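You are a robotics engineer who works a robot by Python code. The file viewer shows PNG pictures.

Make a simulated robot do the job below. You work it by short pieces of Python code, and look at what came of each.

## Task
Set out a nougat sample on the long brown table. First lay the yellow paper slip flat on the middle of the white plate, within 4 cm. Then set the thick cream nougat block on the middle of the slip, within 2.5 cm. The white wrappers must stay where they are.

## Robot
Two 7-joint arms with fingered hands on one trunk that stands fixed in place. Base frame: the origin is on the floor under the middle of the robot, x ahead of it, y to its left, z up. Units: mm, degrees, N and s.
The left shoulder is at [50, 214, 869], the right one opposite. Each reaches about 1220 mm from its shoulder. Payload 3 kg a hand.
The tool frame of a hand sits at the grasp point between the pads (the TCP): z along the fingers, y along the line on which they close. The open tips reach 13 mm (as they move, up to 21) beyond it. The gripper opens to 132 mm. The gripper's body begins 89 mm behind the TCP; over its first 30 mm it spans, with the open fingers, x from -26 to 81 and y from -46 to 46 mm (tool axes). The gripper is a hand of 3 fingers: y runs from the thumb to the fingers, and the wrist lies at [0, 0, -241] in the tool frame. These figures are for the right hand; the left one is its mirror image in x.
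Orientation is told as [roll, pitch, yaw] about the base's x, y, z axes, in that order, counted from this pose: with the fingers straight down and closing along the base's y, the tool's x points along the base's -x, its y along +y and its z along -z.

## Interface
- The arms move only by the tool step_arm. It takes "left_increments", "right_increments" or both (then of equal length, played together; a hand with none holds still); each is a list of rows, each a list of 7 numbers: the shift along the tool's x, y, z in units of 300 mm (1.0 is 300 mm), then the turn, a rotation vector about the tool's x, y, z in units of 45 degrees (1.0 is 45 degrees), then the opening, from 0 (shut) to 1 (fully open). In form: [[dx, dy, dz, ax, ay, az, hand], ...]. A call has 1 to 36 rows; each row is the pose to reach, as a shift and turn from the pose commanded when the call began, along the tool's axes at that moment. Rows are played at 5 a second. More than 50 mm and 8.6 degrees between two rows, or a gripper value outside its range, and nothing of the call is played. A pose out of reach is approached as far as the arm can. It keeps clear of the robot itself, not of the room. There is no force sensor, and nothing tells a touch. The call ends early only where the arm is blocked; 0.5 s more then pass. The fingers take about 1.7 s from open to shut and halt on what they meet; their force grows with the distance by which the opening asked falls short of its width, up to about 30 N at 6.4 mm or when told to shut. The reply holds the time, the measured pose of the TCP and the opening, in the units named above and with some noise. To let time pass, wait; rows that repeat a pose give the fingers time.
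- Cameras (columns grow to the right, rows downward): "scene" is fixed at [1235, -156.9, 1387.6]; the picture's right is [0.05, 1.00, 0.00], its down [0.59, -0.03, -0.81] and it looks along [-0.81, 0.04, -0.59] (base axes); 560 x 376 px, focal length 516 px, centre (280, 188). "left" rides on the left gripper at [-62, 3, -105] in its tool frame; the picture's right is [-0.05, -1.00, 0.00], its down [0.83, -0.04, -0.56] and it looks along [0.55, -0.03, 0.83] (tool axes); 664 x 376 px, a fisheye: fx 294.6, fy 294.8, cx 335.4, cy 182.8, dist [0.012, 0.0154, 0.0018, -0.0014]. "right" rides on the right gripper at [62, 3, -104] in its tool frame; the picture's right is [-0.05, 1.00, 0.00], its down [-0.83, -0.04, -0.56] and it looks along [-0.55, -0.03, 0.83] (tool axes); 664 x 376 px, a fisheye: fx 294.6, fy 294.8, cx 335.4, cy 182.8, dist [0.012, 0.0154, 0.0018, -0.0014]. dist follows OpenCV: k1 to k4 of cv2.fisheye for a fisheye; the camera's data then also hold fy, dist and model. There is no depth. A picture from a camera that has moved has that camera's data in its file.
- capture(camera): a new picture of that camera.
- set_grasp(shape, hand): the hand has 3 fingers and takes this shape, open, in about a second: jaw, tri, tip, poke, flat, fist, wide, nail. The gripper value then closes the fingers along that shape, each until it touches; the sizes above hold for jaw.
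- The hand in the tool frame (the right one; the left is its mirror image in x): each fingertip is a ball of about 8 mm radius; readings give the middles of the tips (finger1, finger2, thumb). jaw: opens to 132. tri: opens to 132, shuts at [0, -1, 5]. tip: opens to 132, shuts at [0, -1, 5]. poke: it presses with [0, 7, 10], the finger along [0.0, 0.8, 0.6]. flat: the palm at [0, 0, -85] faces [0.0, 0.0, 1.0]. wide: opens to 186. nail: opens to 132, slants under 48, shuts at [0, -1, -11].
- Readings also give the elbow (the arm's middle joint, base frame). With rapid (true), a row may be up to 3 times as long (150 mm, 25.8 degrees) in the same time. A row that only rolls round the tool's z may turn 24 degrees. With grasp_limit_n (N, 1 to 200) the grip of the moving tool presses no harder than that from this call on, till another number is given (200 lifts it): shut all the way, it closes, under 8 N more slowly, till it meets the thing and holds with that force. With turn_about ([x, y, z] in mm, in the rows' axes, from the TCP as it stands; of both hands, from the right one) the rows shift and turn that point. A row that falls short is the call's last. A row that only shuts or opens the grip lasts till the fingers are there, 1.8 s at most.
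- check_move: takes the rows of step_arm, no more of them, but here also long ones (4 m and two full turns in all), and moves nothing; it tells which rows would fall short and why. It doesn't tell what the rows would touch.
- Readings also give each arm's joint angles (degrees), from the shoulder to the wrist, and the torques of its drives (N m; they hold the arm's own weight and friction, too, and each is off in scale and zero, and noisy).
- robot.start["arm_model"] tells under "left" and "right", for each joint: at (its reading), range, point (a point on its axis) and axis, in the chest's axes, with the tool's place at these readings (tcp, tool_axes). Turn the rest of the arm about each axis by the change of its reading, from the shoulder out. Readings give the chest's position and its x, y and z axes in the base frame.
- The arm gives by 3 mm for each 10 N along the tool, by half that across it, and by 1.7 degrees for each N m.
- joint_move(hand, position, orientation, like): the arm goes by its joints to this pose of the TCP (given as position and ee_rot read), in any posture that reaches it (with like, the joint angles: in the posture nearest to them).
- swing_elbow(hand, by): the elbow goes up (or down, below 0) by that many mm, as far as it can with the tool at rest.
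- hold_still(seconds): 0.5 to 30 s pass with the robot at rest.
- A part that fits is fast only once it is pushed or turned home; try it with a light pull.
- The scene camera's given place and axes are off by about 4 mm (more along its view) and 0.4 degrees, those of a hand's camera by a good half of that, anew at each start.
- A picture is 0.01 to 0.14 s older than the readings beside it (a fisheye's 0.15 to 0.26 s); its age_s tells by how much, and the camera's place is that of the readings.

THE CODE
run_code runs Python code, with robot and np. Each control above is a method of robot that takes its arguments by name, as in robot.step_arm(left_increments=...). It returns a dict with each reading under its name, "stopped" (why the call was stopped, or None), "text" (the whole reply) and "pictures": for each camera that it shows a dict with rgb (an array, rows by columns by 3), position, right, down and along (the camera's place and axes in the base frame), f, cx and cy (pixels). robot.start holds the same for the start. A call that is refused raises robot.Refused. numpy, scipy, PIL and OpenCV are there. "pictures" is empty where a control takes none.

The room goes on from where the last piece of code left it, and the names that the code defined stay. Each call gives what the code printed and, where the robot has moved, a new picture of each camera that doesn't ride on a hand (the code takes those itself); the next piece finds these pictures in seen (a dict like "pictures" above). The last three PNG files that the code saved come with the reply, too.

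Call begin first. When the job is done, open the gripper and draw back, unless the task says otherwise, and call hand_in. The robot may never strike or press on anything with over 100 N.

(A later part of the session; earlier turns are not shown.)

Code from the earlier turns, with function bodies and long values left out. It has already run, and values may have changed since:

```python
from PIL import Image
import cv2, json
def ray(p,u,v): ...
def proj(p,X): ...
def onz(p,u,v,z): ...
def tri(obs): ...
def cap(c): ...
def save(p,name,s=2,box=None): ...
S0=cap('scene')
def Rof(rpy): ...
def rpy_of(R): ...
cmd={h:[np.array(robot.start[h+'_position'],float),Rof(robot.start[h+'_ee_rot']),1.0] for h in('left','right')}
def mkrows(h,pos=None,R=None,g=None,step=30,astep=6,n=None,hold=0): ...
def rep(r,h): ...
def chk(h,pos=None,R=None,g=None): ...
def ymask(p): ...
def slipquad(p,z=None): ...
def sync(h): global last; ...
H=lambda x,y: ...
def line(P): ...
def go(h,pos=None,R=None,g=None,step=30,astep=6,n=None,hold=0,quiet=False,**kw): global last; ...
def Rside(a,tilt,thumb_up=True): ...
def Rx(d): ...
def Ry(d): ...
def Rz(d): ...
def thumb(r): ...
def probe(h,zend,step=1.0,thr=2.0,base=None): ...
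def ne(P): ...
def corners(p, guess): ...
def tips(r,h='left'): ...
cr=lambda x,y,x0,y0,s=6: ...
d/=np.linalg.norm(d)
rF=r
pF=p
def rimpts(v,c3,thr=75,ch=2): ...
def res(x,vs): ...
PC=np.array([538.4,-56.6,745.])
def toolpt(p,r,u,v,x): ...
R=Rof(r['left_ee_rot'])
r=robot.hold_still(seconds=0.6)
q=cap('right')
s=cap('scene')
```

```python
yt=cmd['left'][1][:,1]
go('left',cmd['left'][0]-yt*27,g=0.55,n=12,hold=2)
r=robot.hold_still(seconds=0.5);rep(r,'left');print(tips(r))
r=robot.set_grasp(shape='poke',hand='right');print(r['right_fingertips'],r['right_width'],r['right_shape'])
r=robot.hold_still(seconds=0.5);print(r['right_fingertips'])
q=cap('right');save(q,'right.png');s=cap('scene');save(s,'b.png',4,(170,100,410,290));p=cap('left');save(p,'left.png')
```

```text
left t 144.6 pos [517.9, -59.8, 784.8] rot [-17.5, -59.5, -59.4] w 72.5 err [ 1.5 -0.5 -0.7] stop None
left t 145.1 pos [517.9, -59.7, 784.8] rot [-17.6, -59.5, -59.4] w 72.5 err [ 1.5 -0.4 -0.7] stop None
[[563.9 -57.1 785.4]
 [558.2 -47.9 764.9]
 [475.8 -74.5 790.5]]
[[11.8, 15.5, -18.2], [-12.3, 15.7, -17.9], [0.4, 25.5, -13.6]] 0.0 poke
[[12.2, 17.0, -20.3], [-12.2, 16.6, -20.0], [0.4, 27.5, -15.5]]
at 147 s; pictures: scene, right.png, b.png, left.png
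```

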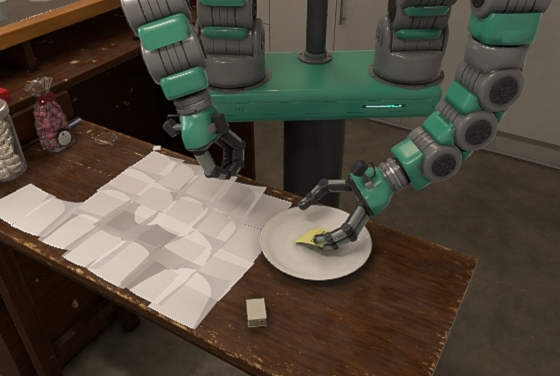

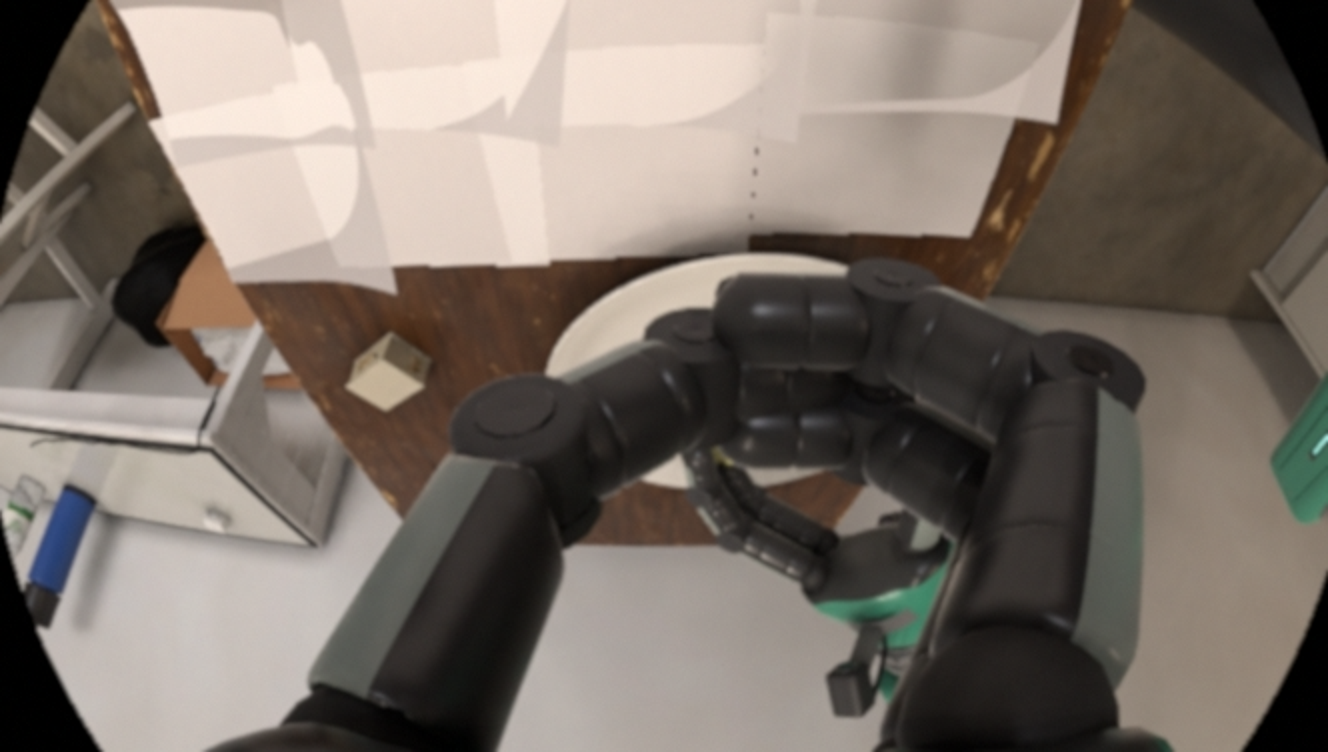

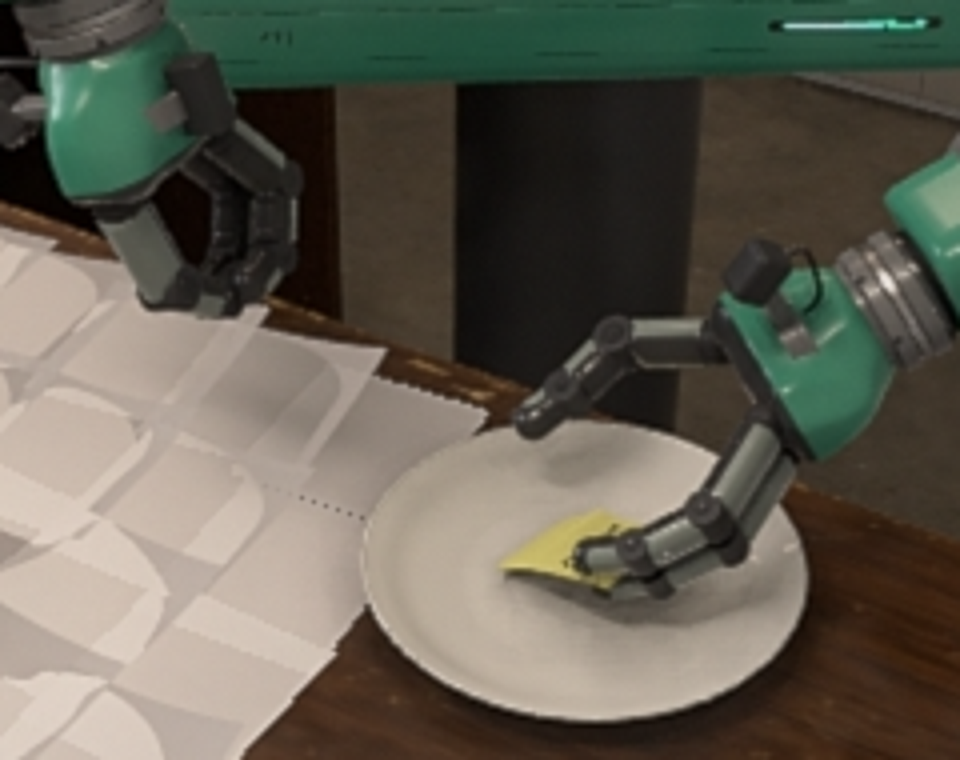

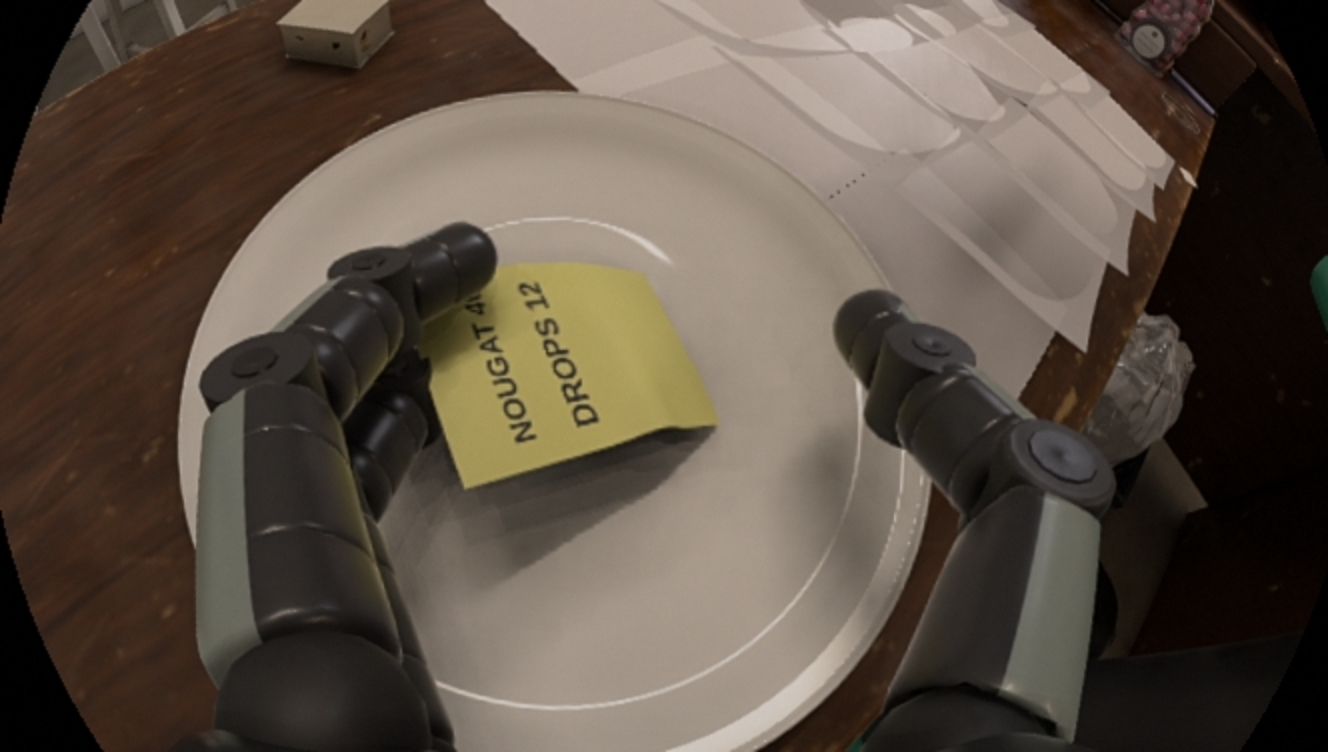

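```python
r=robot.set_grasp(shape='jaw',hand='right');cmd['right'][2]=1.0
r=robot.hold_still(seconds=0.7);print(r['right_fingertips'],r['right_width'])
q=cap('right');save(q,'right.png',4,(250,110,490,330));s=cap('scene');p=cap('left');qG,pG,sG=q,p,s
print('C',tri([(p,*H(645,274)),(s,*cr(500,567,170,100,4))]))
for nm,uv in (('C',(645,274)),('D',(717,427))): print(nm,onz(p,*H(*uv),745))
```

```text
[[12.6, 74.1, 5.3], [-11.7, 74.3, 4.0], [0.0, -74.5, 4.2]] 131.4
C (array([530.6, -96.6, 749.6]), [0.5, 0.5])
C [531.1 -99.4 745. ]
D [498.1 -60.5 745. ]
at 149 s; pictures: scene, right.png
```

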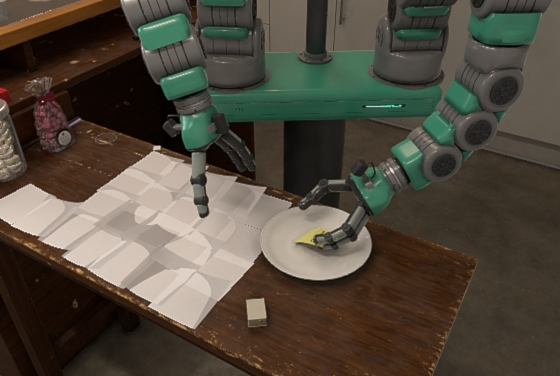

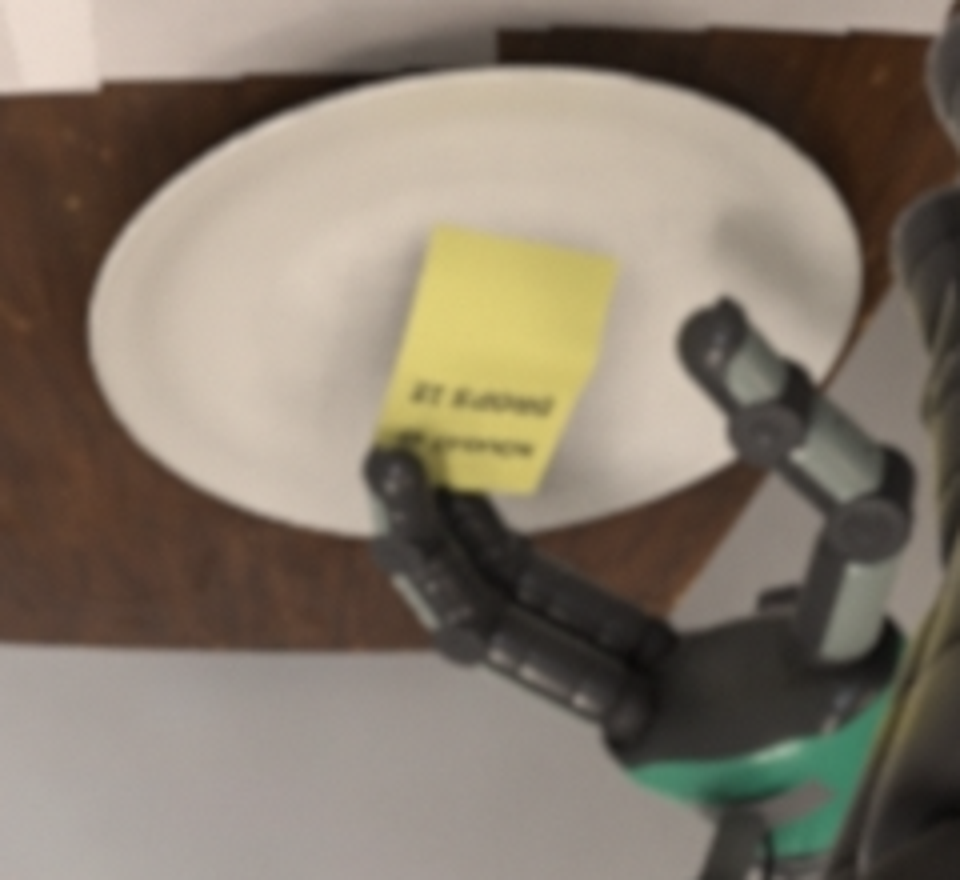

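```python
G={}
for nm,a,b in (('C',(645,274),(435,226)),('D',(717,427),(617,261)),('A',(465,488),(532,494)),('ridge',(668,427),(598,362))):
    G[nm],e=tri([(pG,*H(*a)),(qG,*cr(*b,250,110,4))]);print(nm,G[nm],e)
Rq=Rof([0,0,-35])@Rx(-22)
print(Rq*100)
TT=np.array([0,-4.8,4.5])
print(chk('right',np.array([520,-110,830])-Rq@TT,Rq))
print(chk('right',np.array([526,-68,755])-Rq@TT,Rq))
```

```text
C [530.1 -99.  745.1] [1.1, 1.1]
D [496.9 -61.  743.5] [0.9, 0.9]
A [544.8 -15.8 775.6] [1.3, 1.3]
ridge [510.6 -48.1 762.1] [1.3, 1.3]
[[-81.9  53.2  21.5]
 [ 57.4  76.   30.7]
 [  0.   37.5 -92.7]]
every row is in reach
right fingertips at the last pose, as now bent (base frame): [[552.0, -43.0, 859.0], [571.0, -57.0, 859.0], [482.0, -164.0, 804.0]]
every row is in reach
right fingertips at the last pose, as now bent (base frame): [[558.0, -1.0, 784.0], [577.0, -15.0, 784.0], [488.0, -122.0, 729.0]]
at 149 s; pictures: scene
```

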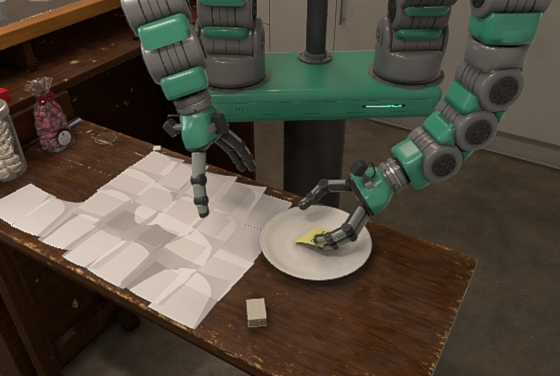

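```python
Rq=Rof([0,0,-25])@Rx(-25)
go('right',g=0.02,n=9,hold=2)
print(chk('right',np.array([505,-150,840])-Rq@TT,Rq))
go('right',np.array([505,-150,840])-Rq@TT,Rq,step=15,astep=6)
print(chk('right',np.array([517,-77,760])-Rq@TT,Rq))
go('right',np.array([514,-84,785])-Rq@TT,step=8)
r=robot.hold_still(seconds=0.6);rep(r,'right');print(tips(r,'right'),r['right_joint torques'],r['right_joint angles'])
s=cap('scene');save(s,'b.png',4,(170,100,410,290));p=cap('left');save(p,'left.png')
```

```text
right t 156.6 pos [490.0, -215.0, 850.9] rot [0.3, -17.9, 61.8] w 2.5 err [0.  0.  0.9] stop None
every row is in reach
right fingertips at the last pose, as now bent (base frame): [[499.0, -134.0, 846.0], [521.0, -144.0, 846.0], [503.0, -154.0, 839.0]]
right t 160.1 pos [506.2, -149.5, 845.6] rot [25.0, 0.2, -25.0] w 3.5 err [ 0.2 -1.7 -0.5] stop None
every row is in reach
right fingertips at the last pose, as now bent (base frame): [[511.0, -61.0, 766.0], [533.0, -71.0, 766.0], [514.0, -82.0, 759.0]]
right t 162.6 pos [516.6, -81.3, 790.9] rot [24.9, 0.2, -25.0] w 3.5 err [ 1.6  0.5 -0.2] stop None
right t 163.2 pos [516.6, -81.6, 791.1] rot [25.0, 0.2, -25.0] w 3.5 err [ 1.6  0.2 -0. ] stop None
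[[510.6 -67.7 790.3]
 [532.  -77.5 790.1]
 [513.4 -88.4 782.8]] [0.68, -11.95, -1.43, 0.7, 0.2, 0.0, -0.33] [-3.9, 9.1, 12.7, 33.6, 10.1, 3.1, -84.6]
at 163 s; pictures: scene, b.png, left.png
```

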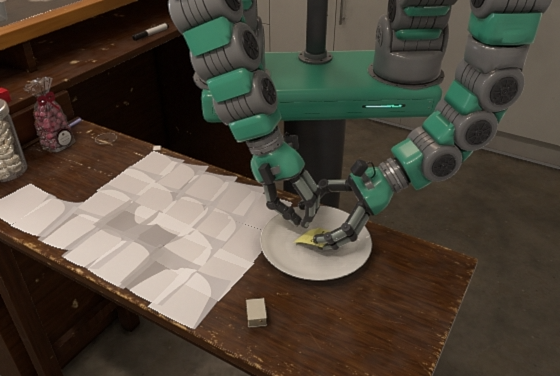

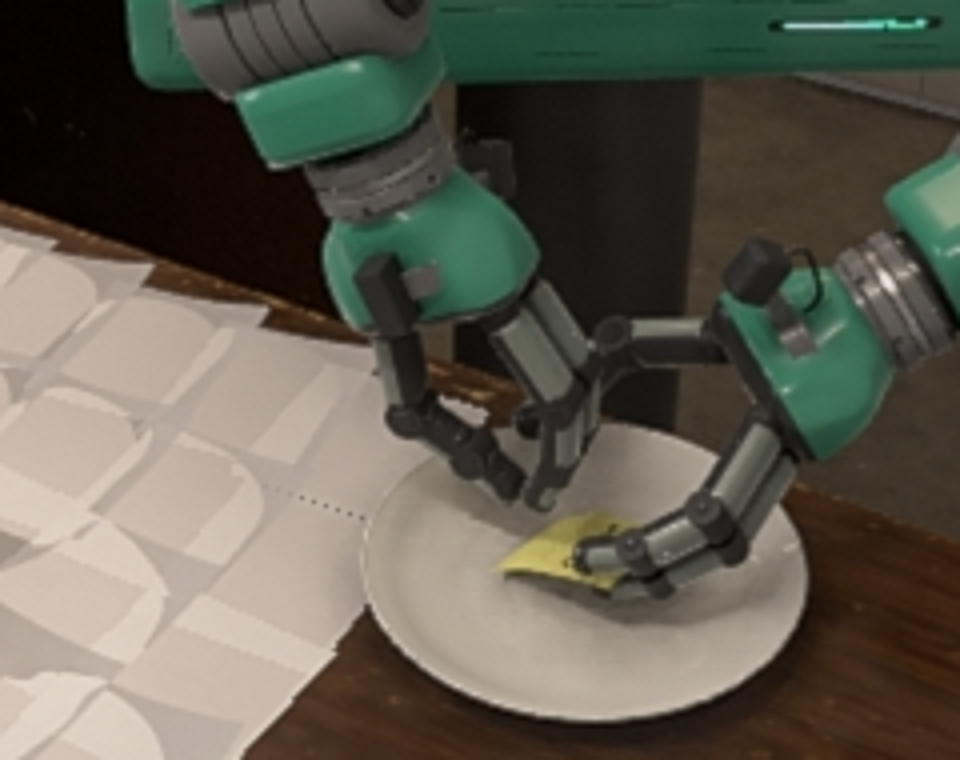

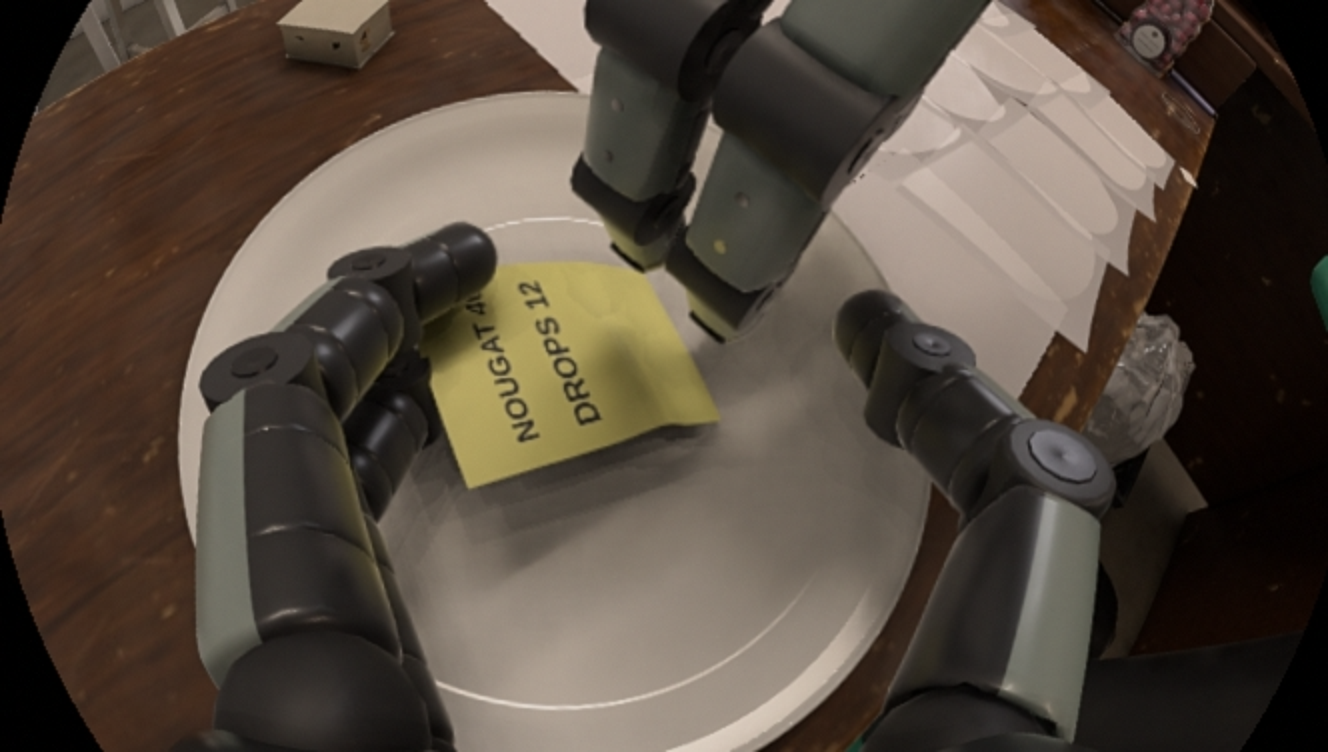

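```python
Rq=Rof([0,0,-32])@Rx(-14);TT=np.array([0,-10.5,4.3])
go('right',np.array([515,-82,772])-Rq@TT,Rq,step=4,astep=2)
r=robot.hold_still(seconds=0.5);print(tips(r,'right'),r['right_joint torques'])
go('right',np.array([515,-82,759])-Rq@TT,step=2)
r=robot.hold_still(seconds=0.6);rep(r,'right');print(tips(r,'right'),r['right_joint torques'])
s=cap('scene');save(s,'b.png',8,(260,190,380,290));p=cap('left');save(p,'left.png')
```

```text
right t 165.0 pos [519.8, -73.6, 779.0] rot [14.2, 0.2, -31.9] w 3.5 err [-0.   0.6  0.3] stop None
[[515.4 -59.3 776.4]
 [535.4 -71.6 776.2]
 [515.1 -81.2 772.3]] [0.88, -12.56, -0.65, 0.26, 0.14, -0.04, -0.36]
right t 167.2 pos [519.1, -75.5, 766.1] rot [14.1, 0.2, -31.7] w 3.5 err [-0.7 -1.3  0.4] stop None
right t 167.8 pos [519.3, -75.5, 766.3] rot [14.0, 0.1, -31.8] w 3.5 err [-0.5 -1.3  0.6] stop None
[[514.8 -61.3 763.6]
 [534.9 -73.5 763.4]
 [514.6 -83.1 759.5]] [0.84, -12.95, -0.96, 0.22, 0.21, -0.1, -0.36]
at 168 s; pictures: scene, b.png, left.png
```

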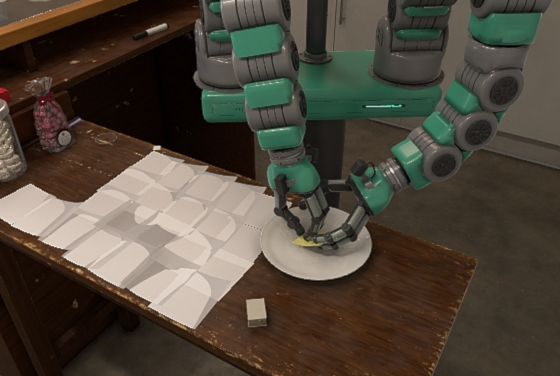

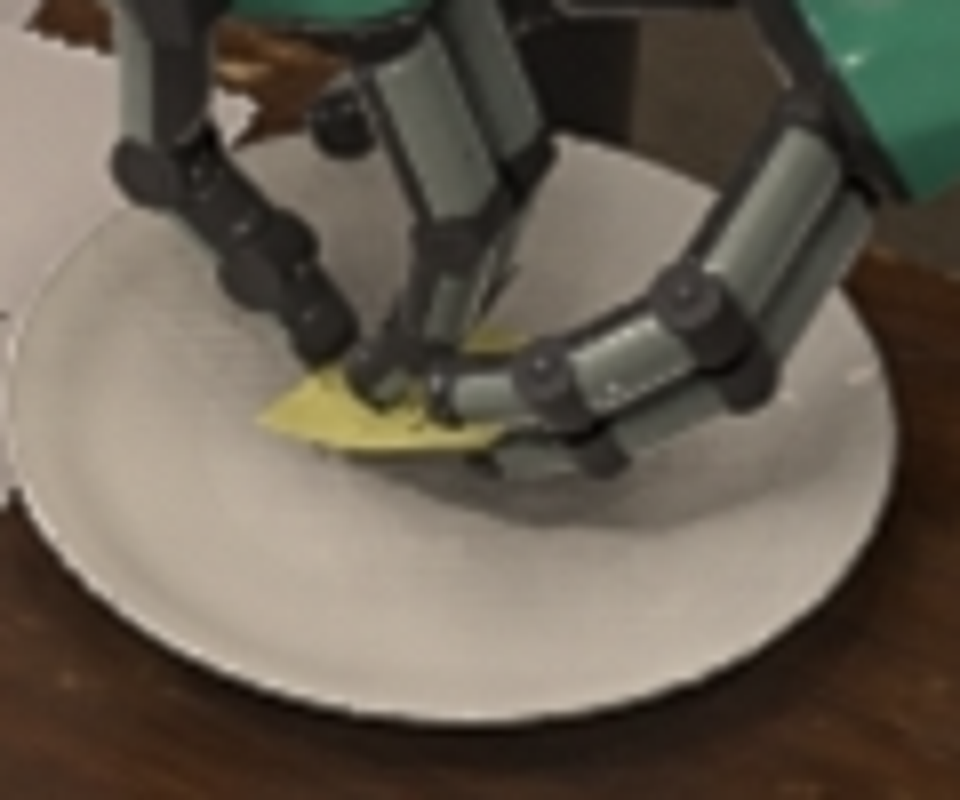

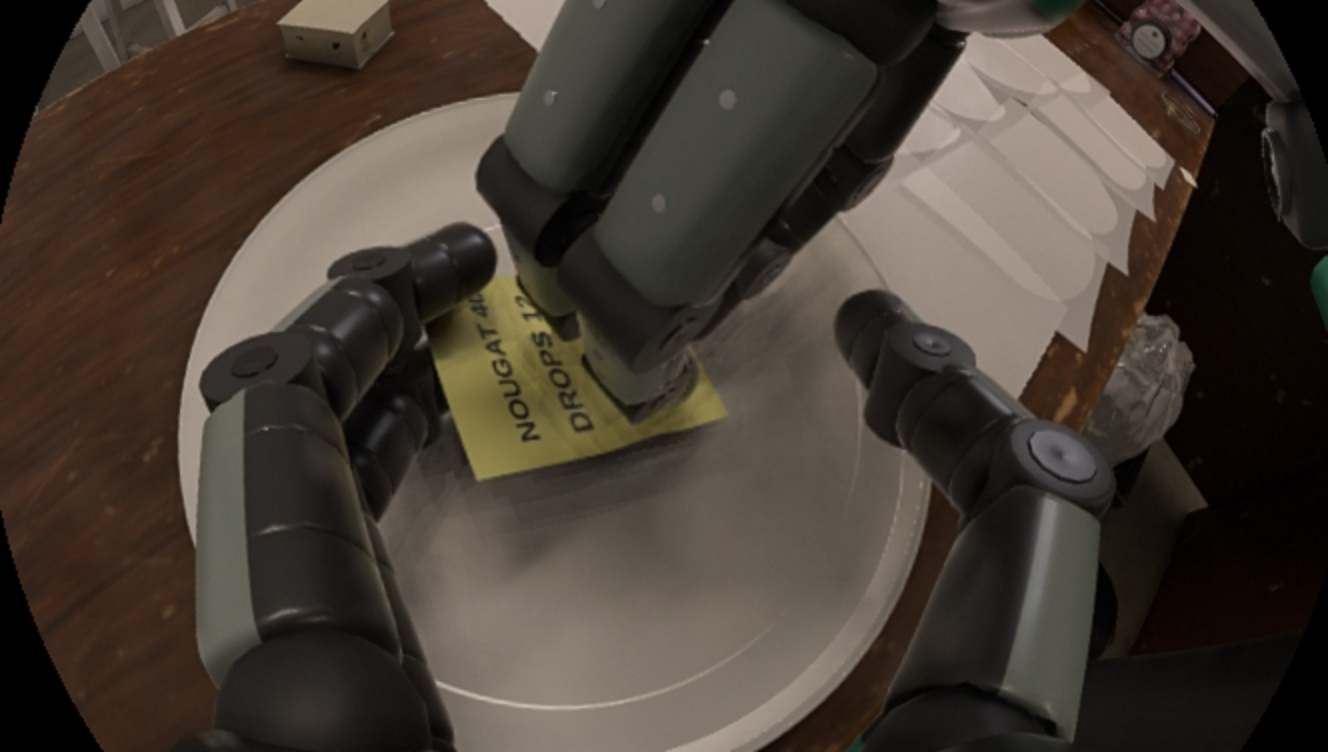

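```python
go('right',cmd['right'][0]+[0,0,-2],step=1)
go('left',cmd['left'][0]+[0,0,3.5],g=0.95,n=14,hold=2)
r=robot.hold_still(seconds=0.6);rep(r,'left');print(tips(r),tips(r,'right'),r['right_joint torques'])
s=cap('scene');save(s,'b.png',8,(260,190,380,290));p=cap('left');save(p,'left.png')
```

```text
right t 168.4 pos [520.0, -76.2, 763.9] rot [14.0, 0.2, -31.7] w 3.5 err [ 0.2 -2.   0.2] stop None
left t 174.2 pos [517.5, -58.2, 786.7] rot [-17.6, -59.5, -59.4] w 124.7 err [ 1.1  1.1 -2.3] stop None
left t 174.8 pos [517.5, -58.2, 786.7] rot [-17.6, -59.5, -59.4] w 124.7 err [ 1.1  1.1 -2.3] stop None
[[588.3 -49.5 783.9]
 [583.3 -38.7 762.9]
 [449.5 -80.3 796. ]] [[515.7 -61.9 761.5]
 [535.7 -74.2 761.3]
 [515.4 -83.8 757.4]] [0.8, -13.01, -0.88, 0.48, 0.2, -0.11, -0.3]
at 175 s; pictures: scene, b.png, left.png
```

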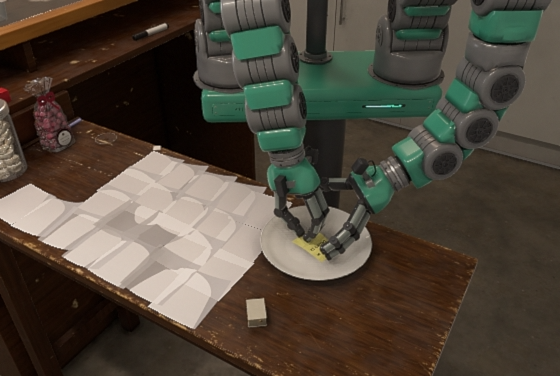

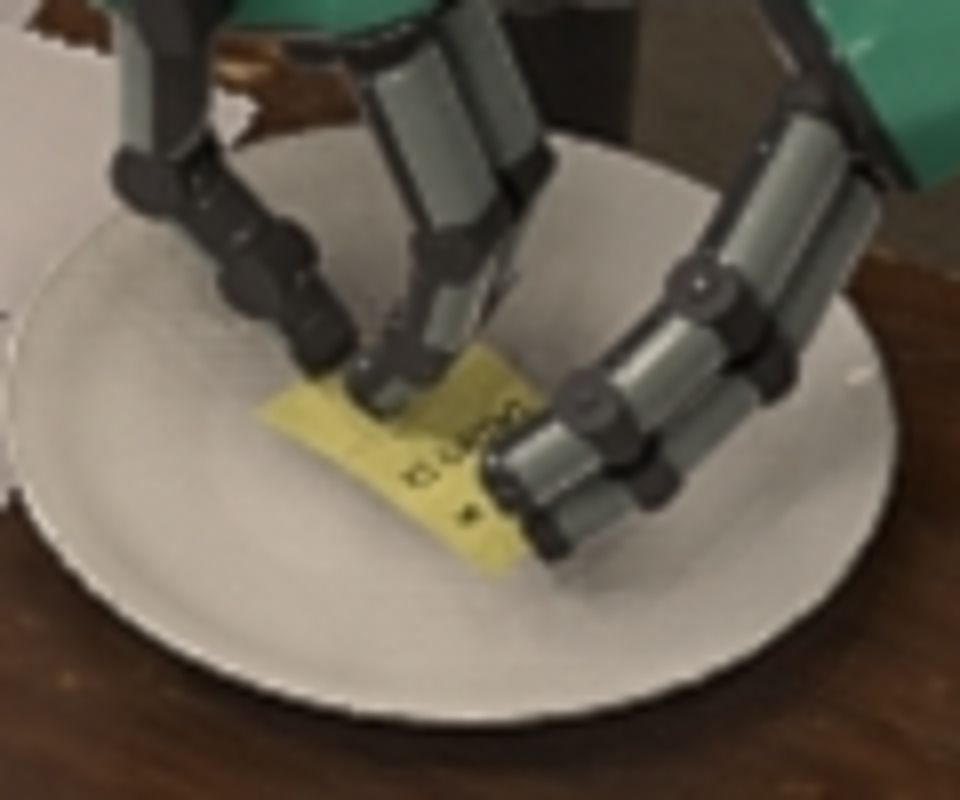

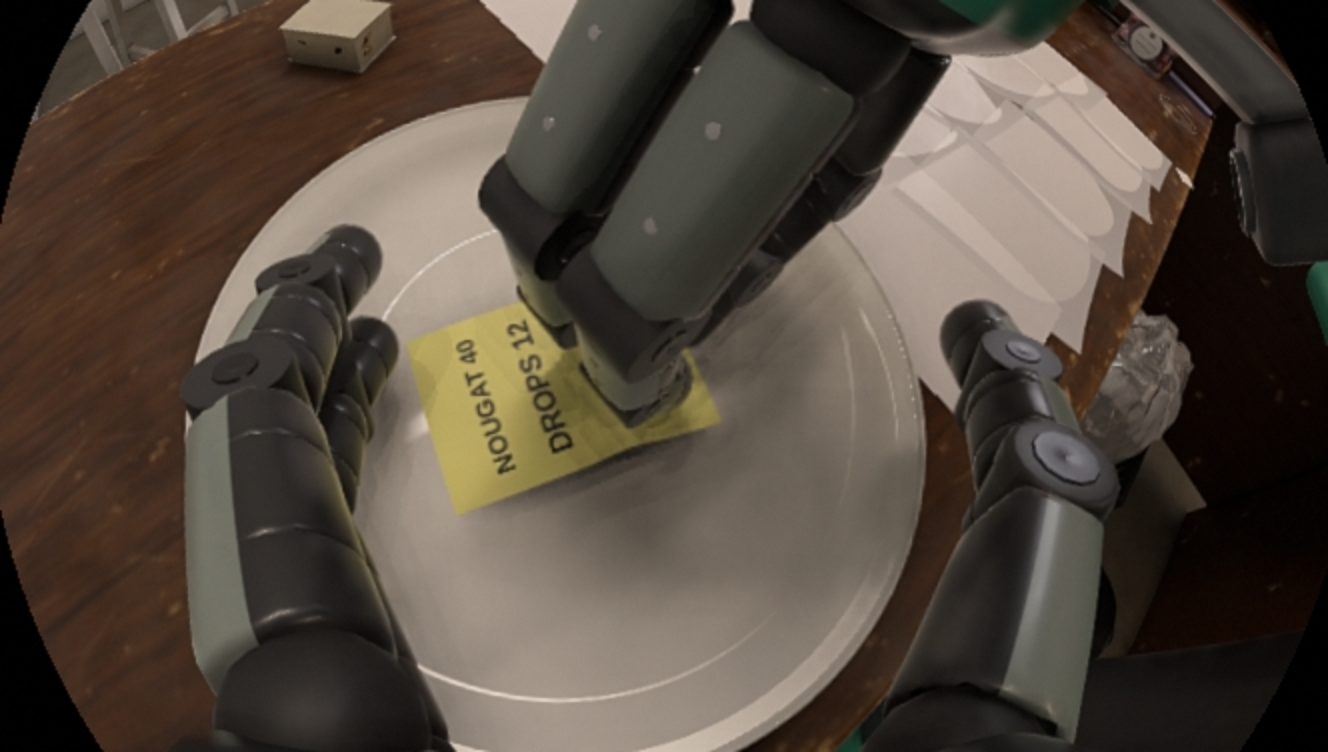

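```python
go('right',cmd['right'][0]+[0,-4,14],step=3)
go('right',cmd['right'][0]+[0,-70,50],step=10)
robot.hold_still(seconds=0.6)
p=cap('left');save(p,'left.png',4,(150,110,420,300));pH=p
go('left',cmd['left'][0]+[0,25,55],step=10)
r=robot.hold_still(seconds=0.6)
s=cap('scene');save(s,'b.png',8,(260,190,380,290));p=cap('left');save(p,'a.png');pI=p;sI=s
```

```text
right t 176.1 pos [520.8, -77.9, 778.1] rot [14.2, 0.1, -31.9] w 3.5 err [1.  0.3 0.4] stop None
right t 178.4 pos [519.6, -148.8, 827.0] rot [14.2, 0.1, -31.7] w 3.5 err [-0.2 -0.6 -0.7] stop None
left t 180.7 pos [519.2, -34.2, 842.8] rot [-17.4, -59.4, -59.3] w 124.7 err [ 2.8  0.1 -1.2] stop None
at 181 s; pictures: scene, left.png, b.png, a.png
```

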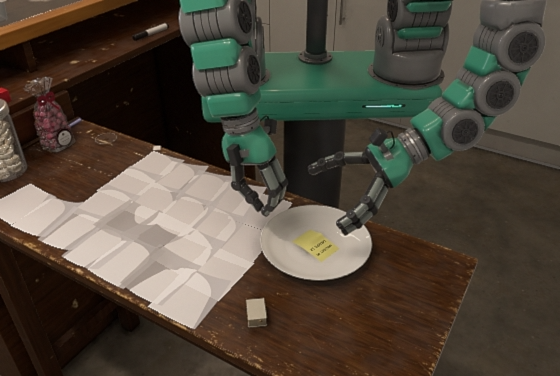

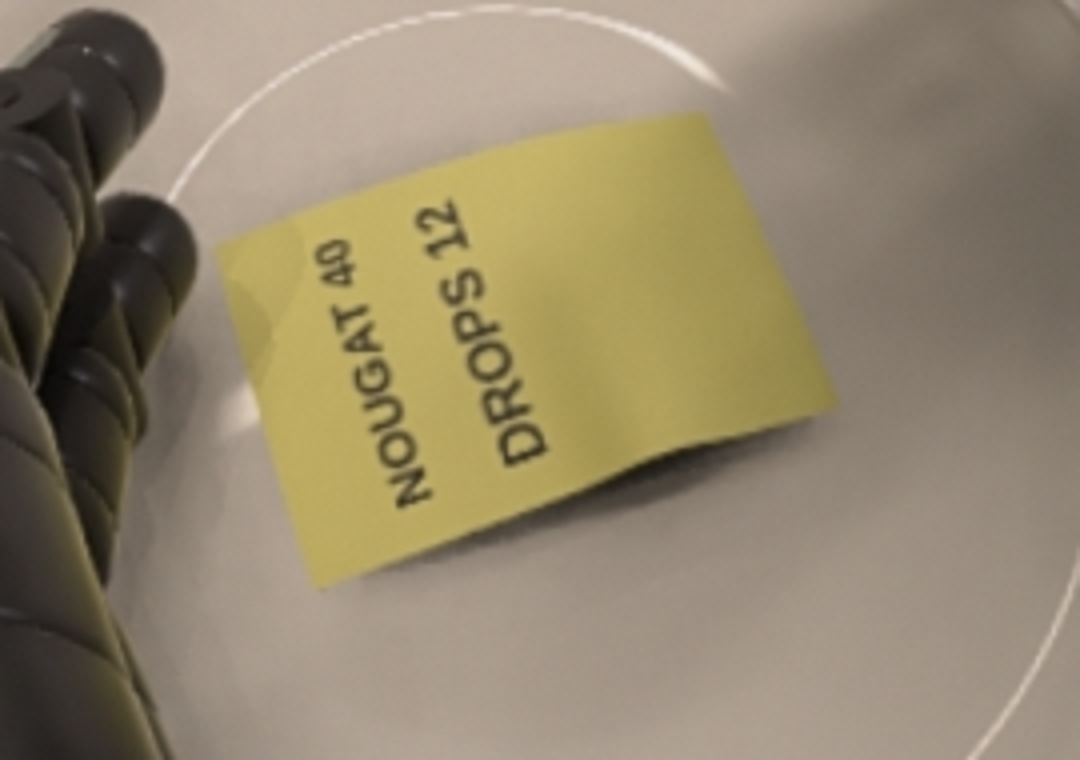

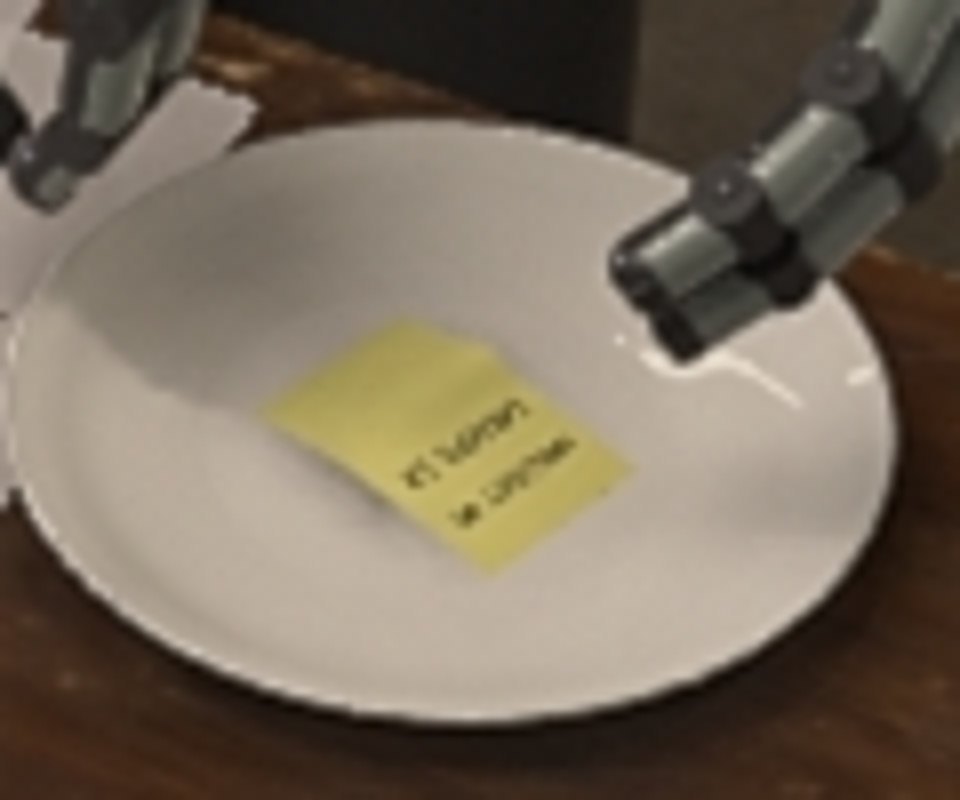

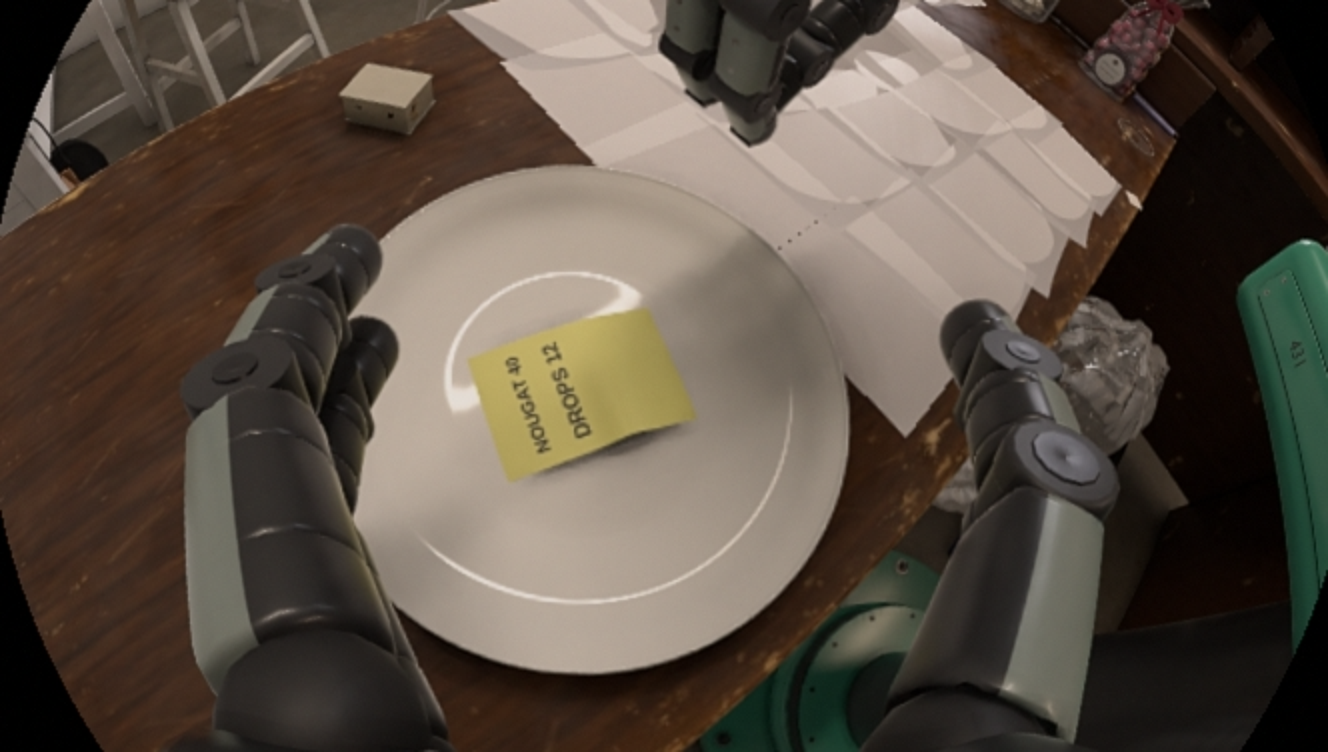

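```python
S={}
for nm,a,b,c in (('A',(317,590),(510,483),(634,468)),('B',(215,246),(468,357),(490,577)),('C',(707,112),(648,307),(257,412)),('D',(838,407),(695,418),(407,316)),('ridge',(672,450),(632,434),(492,346))):
    S[nm],e=tri([(pH,*cr(*a,150,110,4)),(pI,*H(*b)),(sI,*cr(*c,260,190,8))]);print(nm,S[nm],e)
SC=np.mean([S[k] for k in 'ABCD'],0);print('centre',SC,'off plate centre',SC[:2]-PC[:2])
ax=S['A']+S['B']-S['C']-S['D'];print('axis',np.degrees(np.arctan2(ax[1],ax[0])))
print([np.linalg.norm(S[a]-S[b]) for a,b in ('AB','BC','CD','DA')])
```

```text
A [550.2 -15.6 747.1] [1.2, 1.2, 2.3]
B [583.7 -53.1 747.4] [1.1, 0.3, 1.4]
C [ 527.2 -101.4  747.1] [0.5, 0.3, 0.8]
D [495.6 -62.9 746.8] [0.8, 0.9, 1.7]
ridge [515.8 -45.5 754.7] [0.2, 1.3, 1.4]
centre [539.2 -58.3 747.1] off plate centre [ 0.8 -1.7]
axis 40.67934926706105
[np.float64(50.27536487298476), np.float64(74.33154594210058), np.float64(49.763391614715545), np.float64(72.26524418410372)]
at 181 s; pictures: none, as the robot has not moved
```

```python
print(chk('right',[560,-420,960],Rof([0,0,-36])))
go('right',[560,-420,960],Rof([0,0,-36]),g=1.0,step=25)
Rb=Rof([0,0,5])
print(chk('left',[600,-70,870],Rb))
go('left',[600,-70,870],Rb,g=0.7,step=20)
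robot.hold_still(seconds=0.6);p=cap('left');save(p,'a.png');pJ=p
print(chk('left',[692,-167,810],Rb));print(chk('left',[692,-167,757],Rb))
```

```text
every row is in reach
right fingertips at the last pose, as now bent (base frame): [[555.0, -406.0, 955.0], [575.0, -420.0, 955.0], [554.0, -429.0, 956.0]]
right t 184.5 pos [556.7, -421.7, 958.5] rot [0.1, 0.0, -36.3] w 112.8 err [-3.3 -1.7 -1.5] stop None
every row is in reach
left fingertips at the last pose, as now bent (base frame): [[607.0, 3.0, 864.0], [583.0, 1.0, 864.0], [608.0, -141.0, 865.0]]
left t 188.3 pos [602.3, -69.0, 870.1] rot [0.2, -0.3, 5.1] w 93.0 err [2.3 1.  0.1] stop None
every row is in reach
left fingertips at the last pose, as now bent (base frame): [[701.0, -111.0, 804.0], [677.0, -113.0, 804.0], [698.0, -221.0, 805.0]]
every row is in reach
left fingertips at the last pose, as now bent (base frame): [[701.0, -111.0, 751.0], [677.0, -113.0, 751.0], [698.0, -221.0, 752.0]]
at 189 s; pictures: scene, a.png
```

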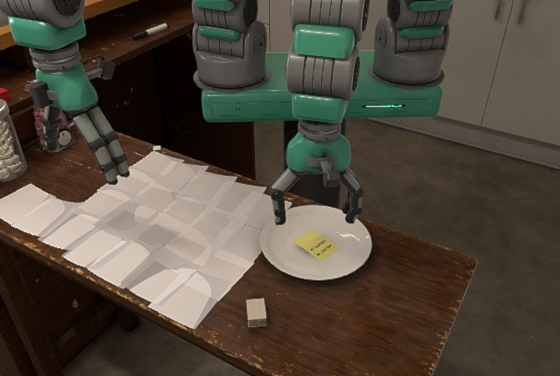

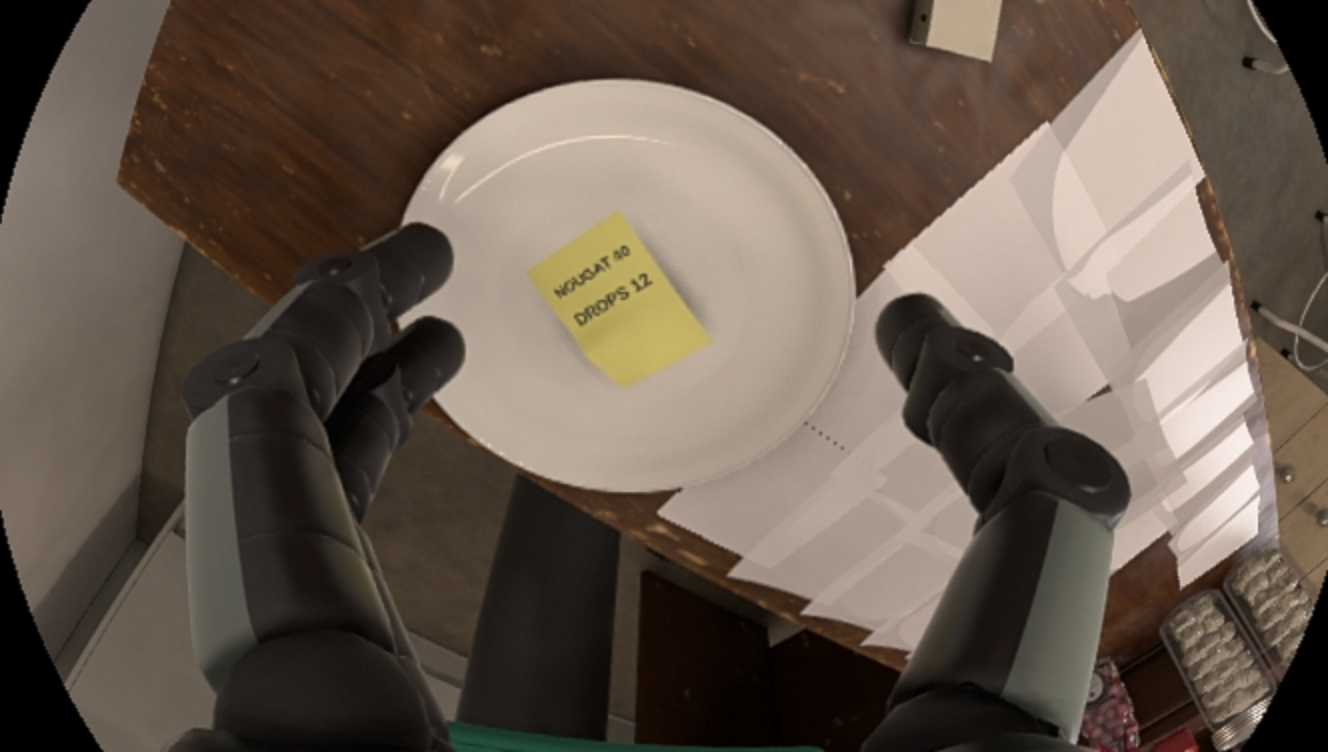

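```python
go('left',[692,-167,800],Rb,g=0.42,step=14)
r=robot.hold_still(seconds=0.7);rep(r,'left');p=cap('left');save(p,'left.png');pK=p
print(tips(r))
```

```text
left t 191.6 pos [693.9, -164.9, 798.5] rot [-0.1, -0.2, 5.1] w 54.9 err [ 1.9  2.1 -1.5] stop None
left t 192.3 pos [693.6, -164.7, 798.8] rot [-0.1, -0.2, 5.1] w 55.4 err [ 1.6  2.3 -1.2] stop None
[[ 702.3 -127.8  793.5]
 [ 679.2 -129.8  794. ]
 [ 696.4 -201.8  795.5]]
at 192 s; pictures: scene, left.png
```

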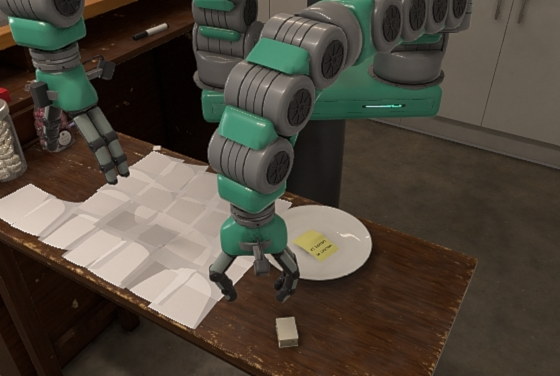

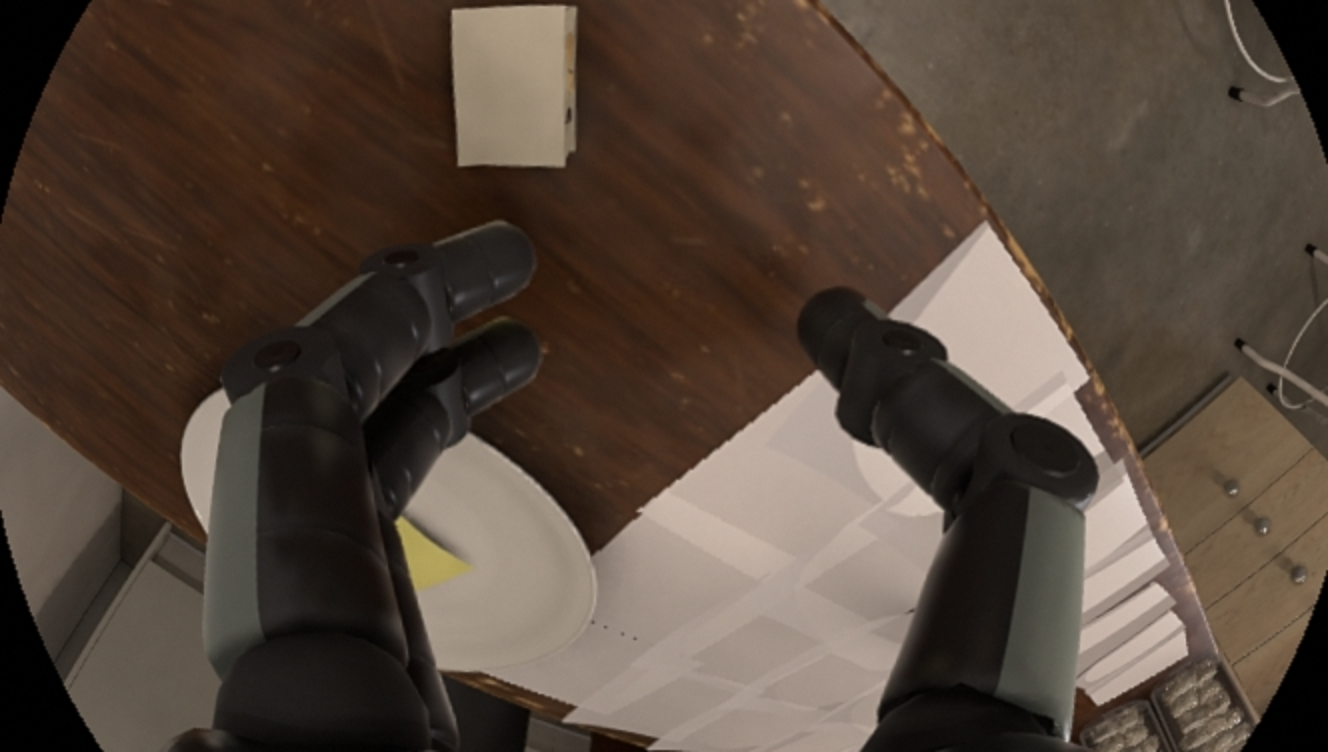

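```python
s1=cap('scene');robot.hold_still(seconds=2);s2=cap('scene');p=cap('left')
save(s2,'b.png',6,(220,270,340,376))
dd=np.abs(s2['rgb'].astype(int)-S0['rgb'].astype(int)).max(2)
Image.fromarray(np.clip(dd*3,0,255).astype(np.uint8)).resize((1120,752)).save('a.png')
print('change in 2 s',np.abs(cv2.blur(s2['rgb'].astype(float)-s1['rgb'].astype(float),(3,3)))[300:360,260:320].max())
B=np.array([onz(pK,*H(u,v),756.5) for u,v in [(451,10),(566,5),(565,167),(458,165)]]);print(B,B.mean(0),[np.linalg.norm(B[i]-B[i-1]) for i in range(4)])
save(p,'left.png')
```

```text
change in 2 s 2.6666666666666665
[[ 752.5 -103.5  756.5]
 [ 754.8 -131.7  756.5]
 [ 714.3 -135.1  756.5]
 [ 712.6 -106.7  756.5]] [ 733.5 -119.2  756.5] [np.float64(40.01408121096826), np.float64(28.330763467923607), np.float64(40.662063078974064), np.float64(28.474784346240085)]
at 194 s; pictures: scene, b.png, a.png, left.png
```

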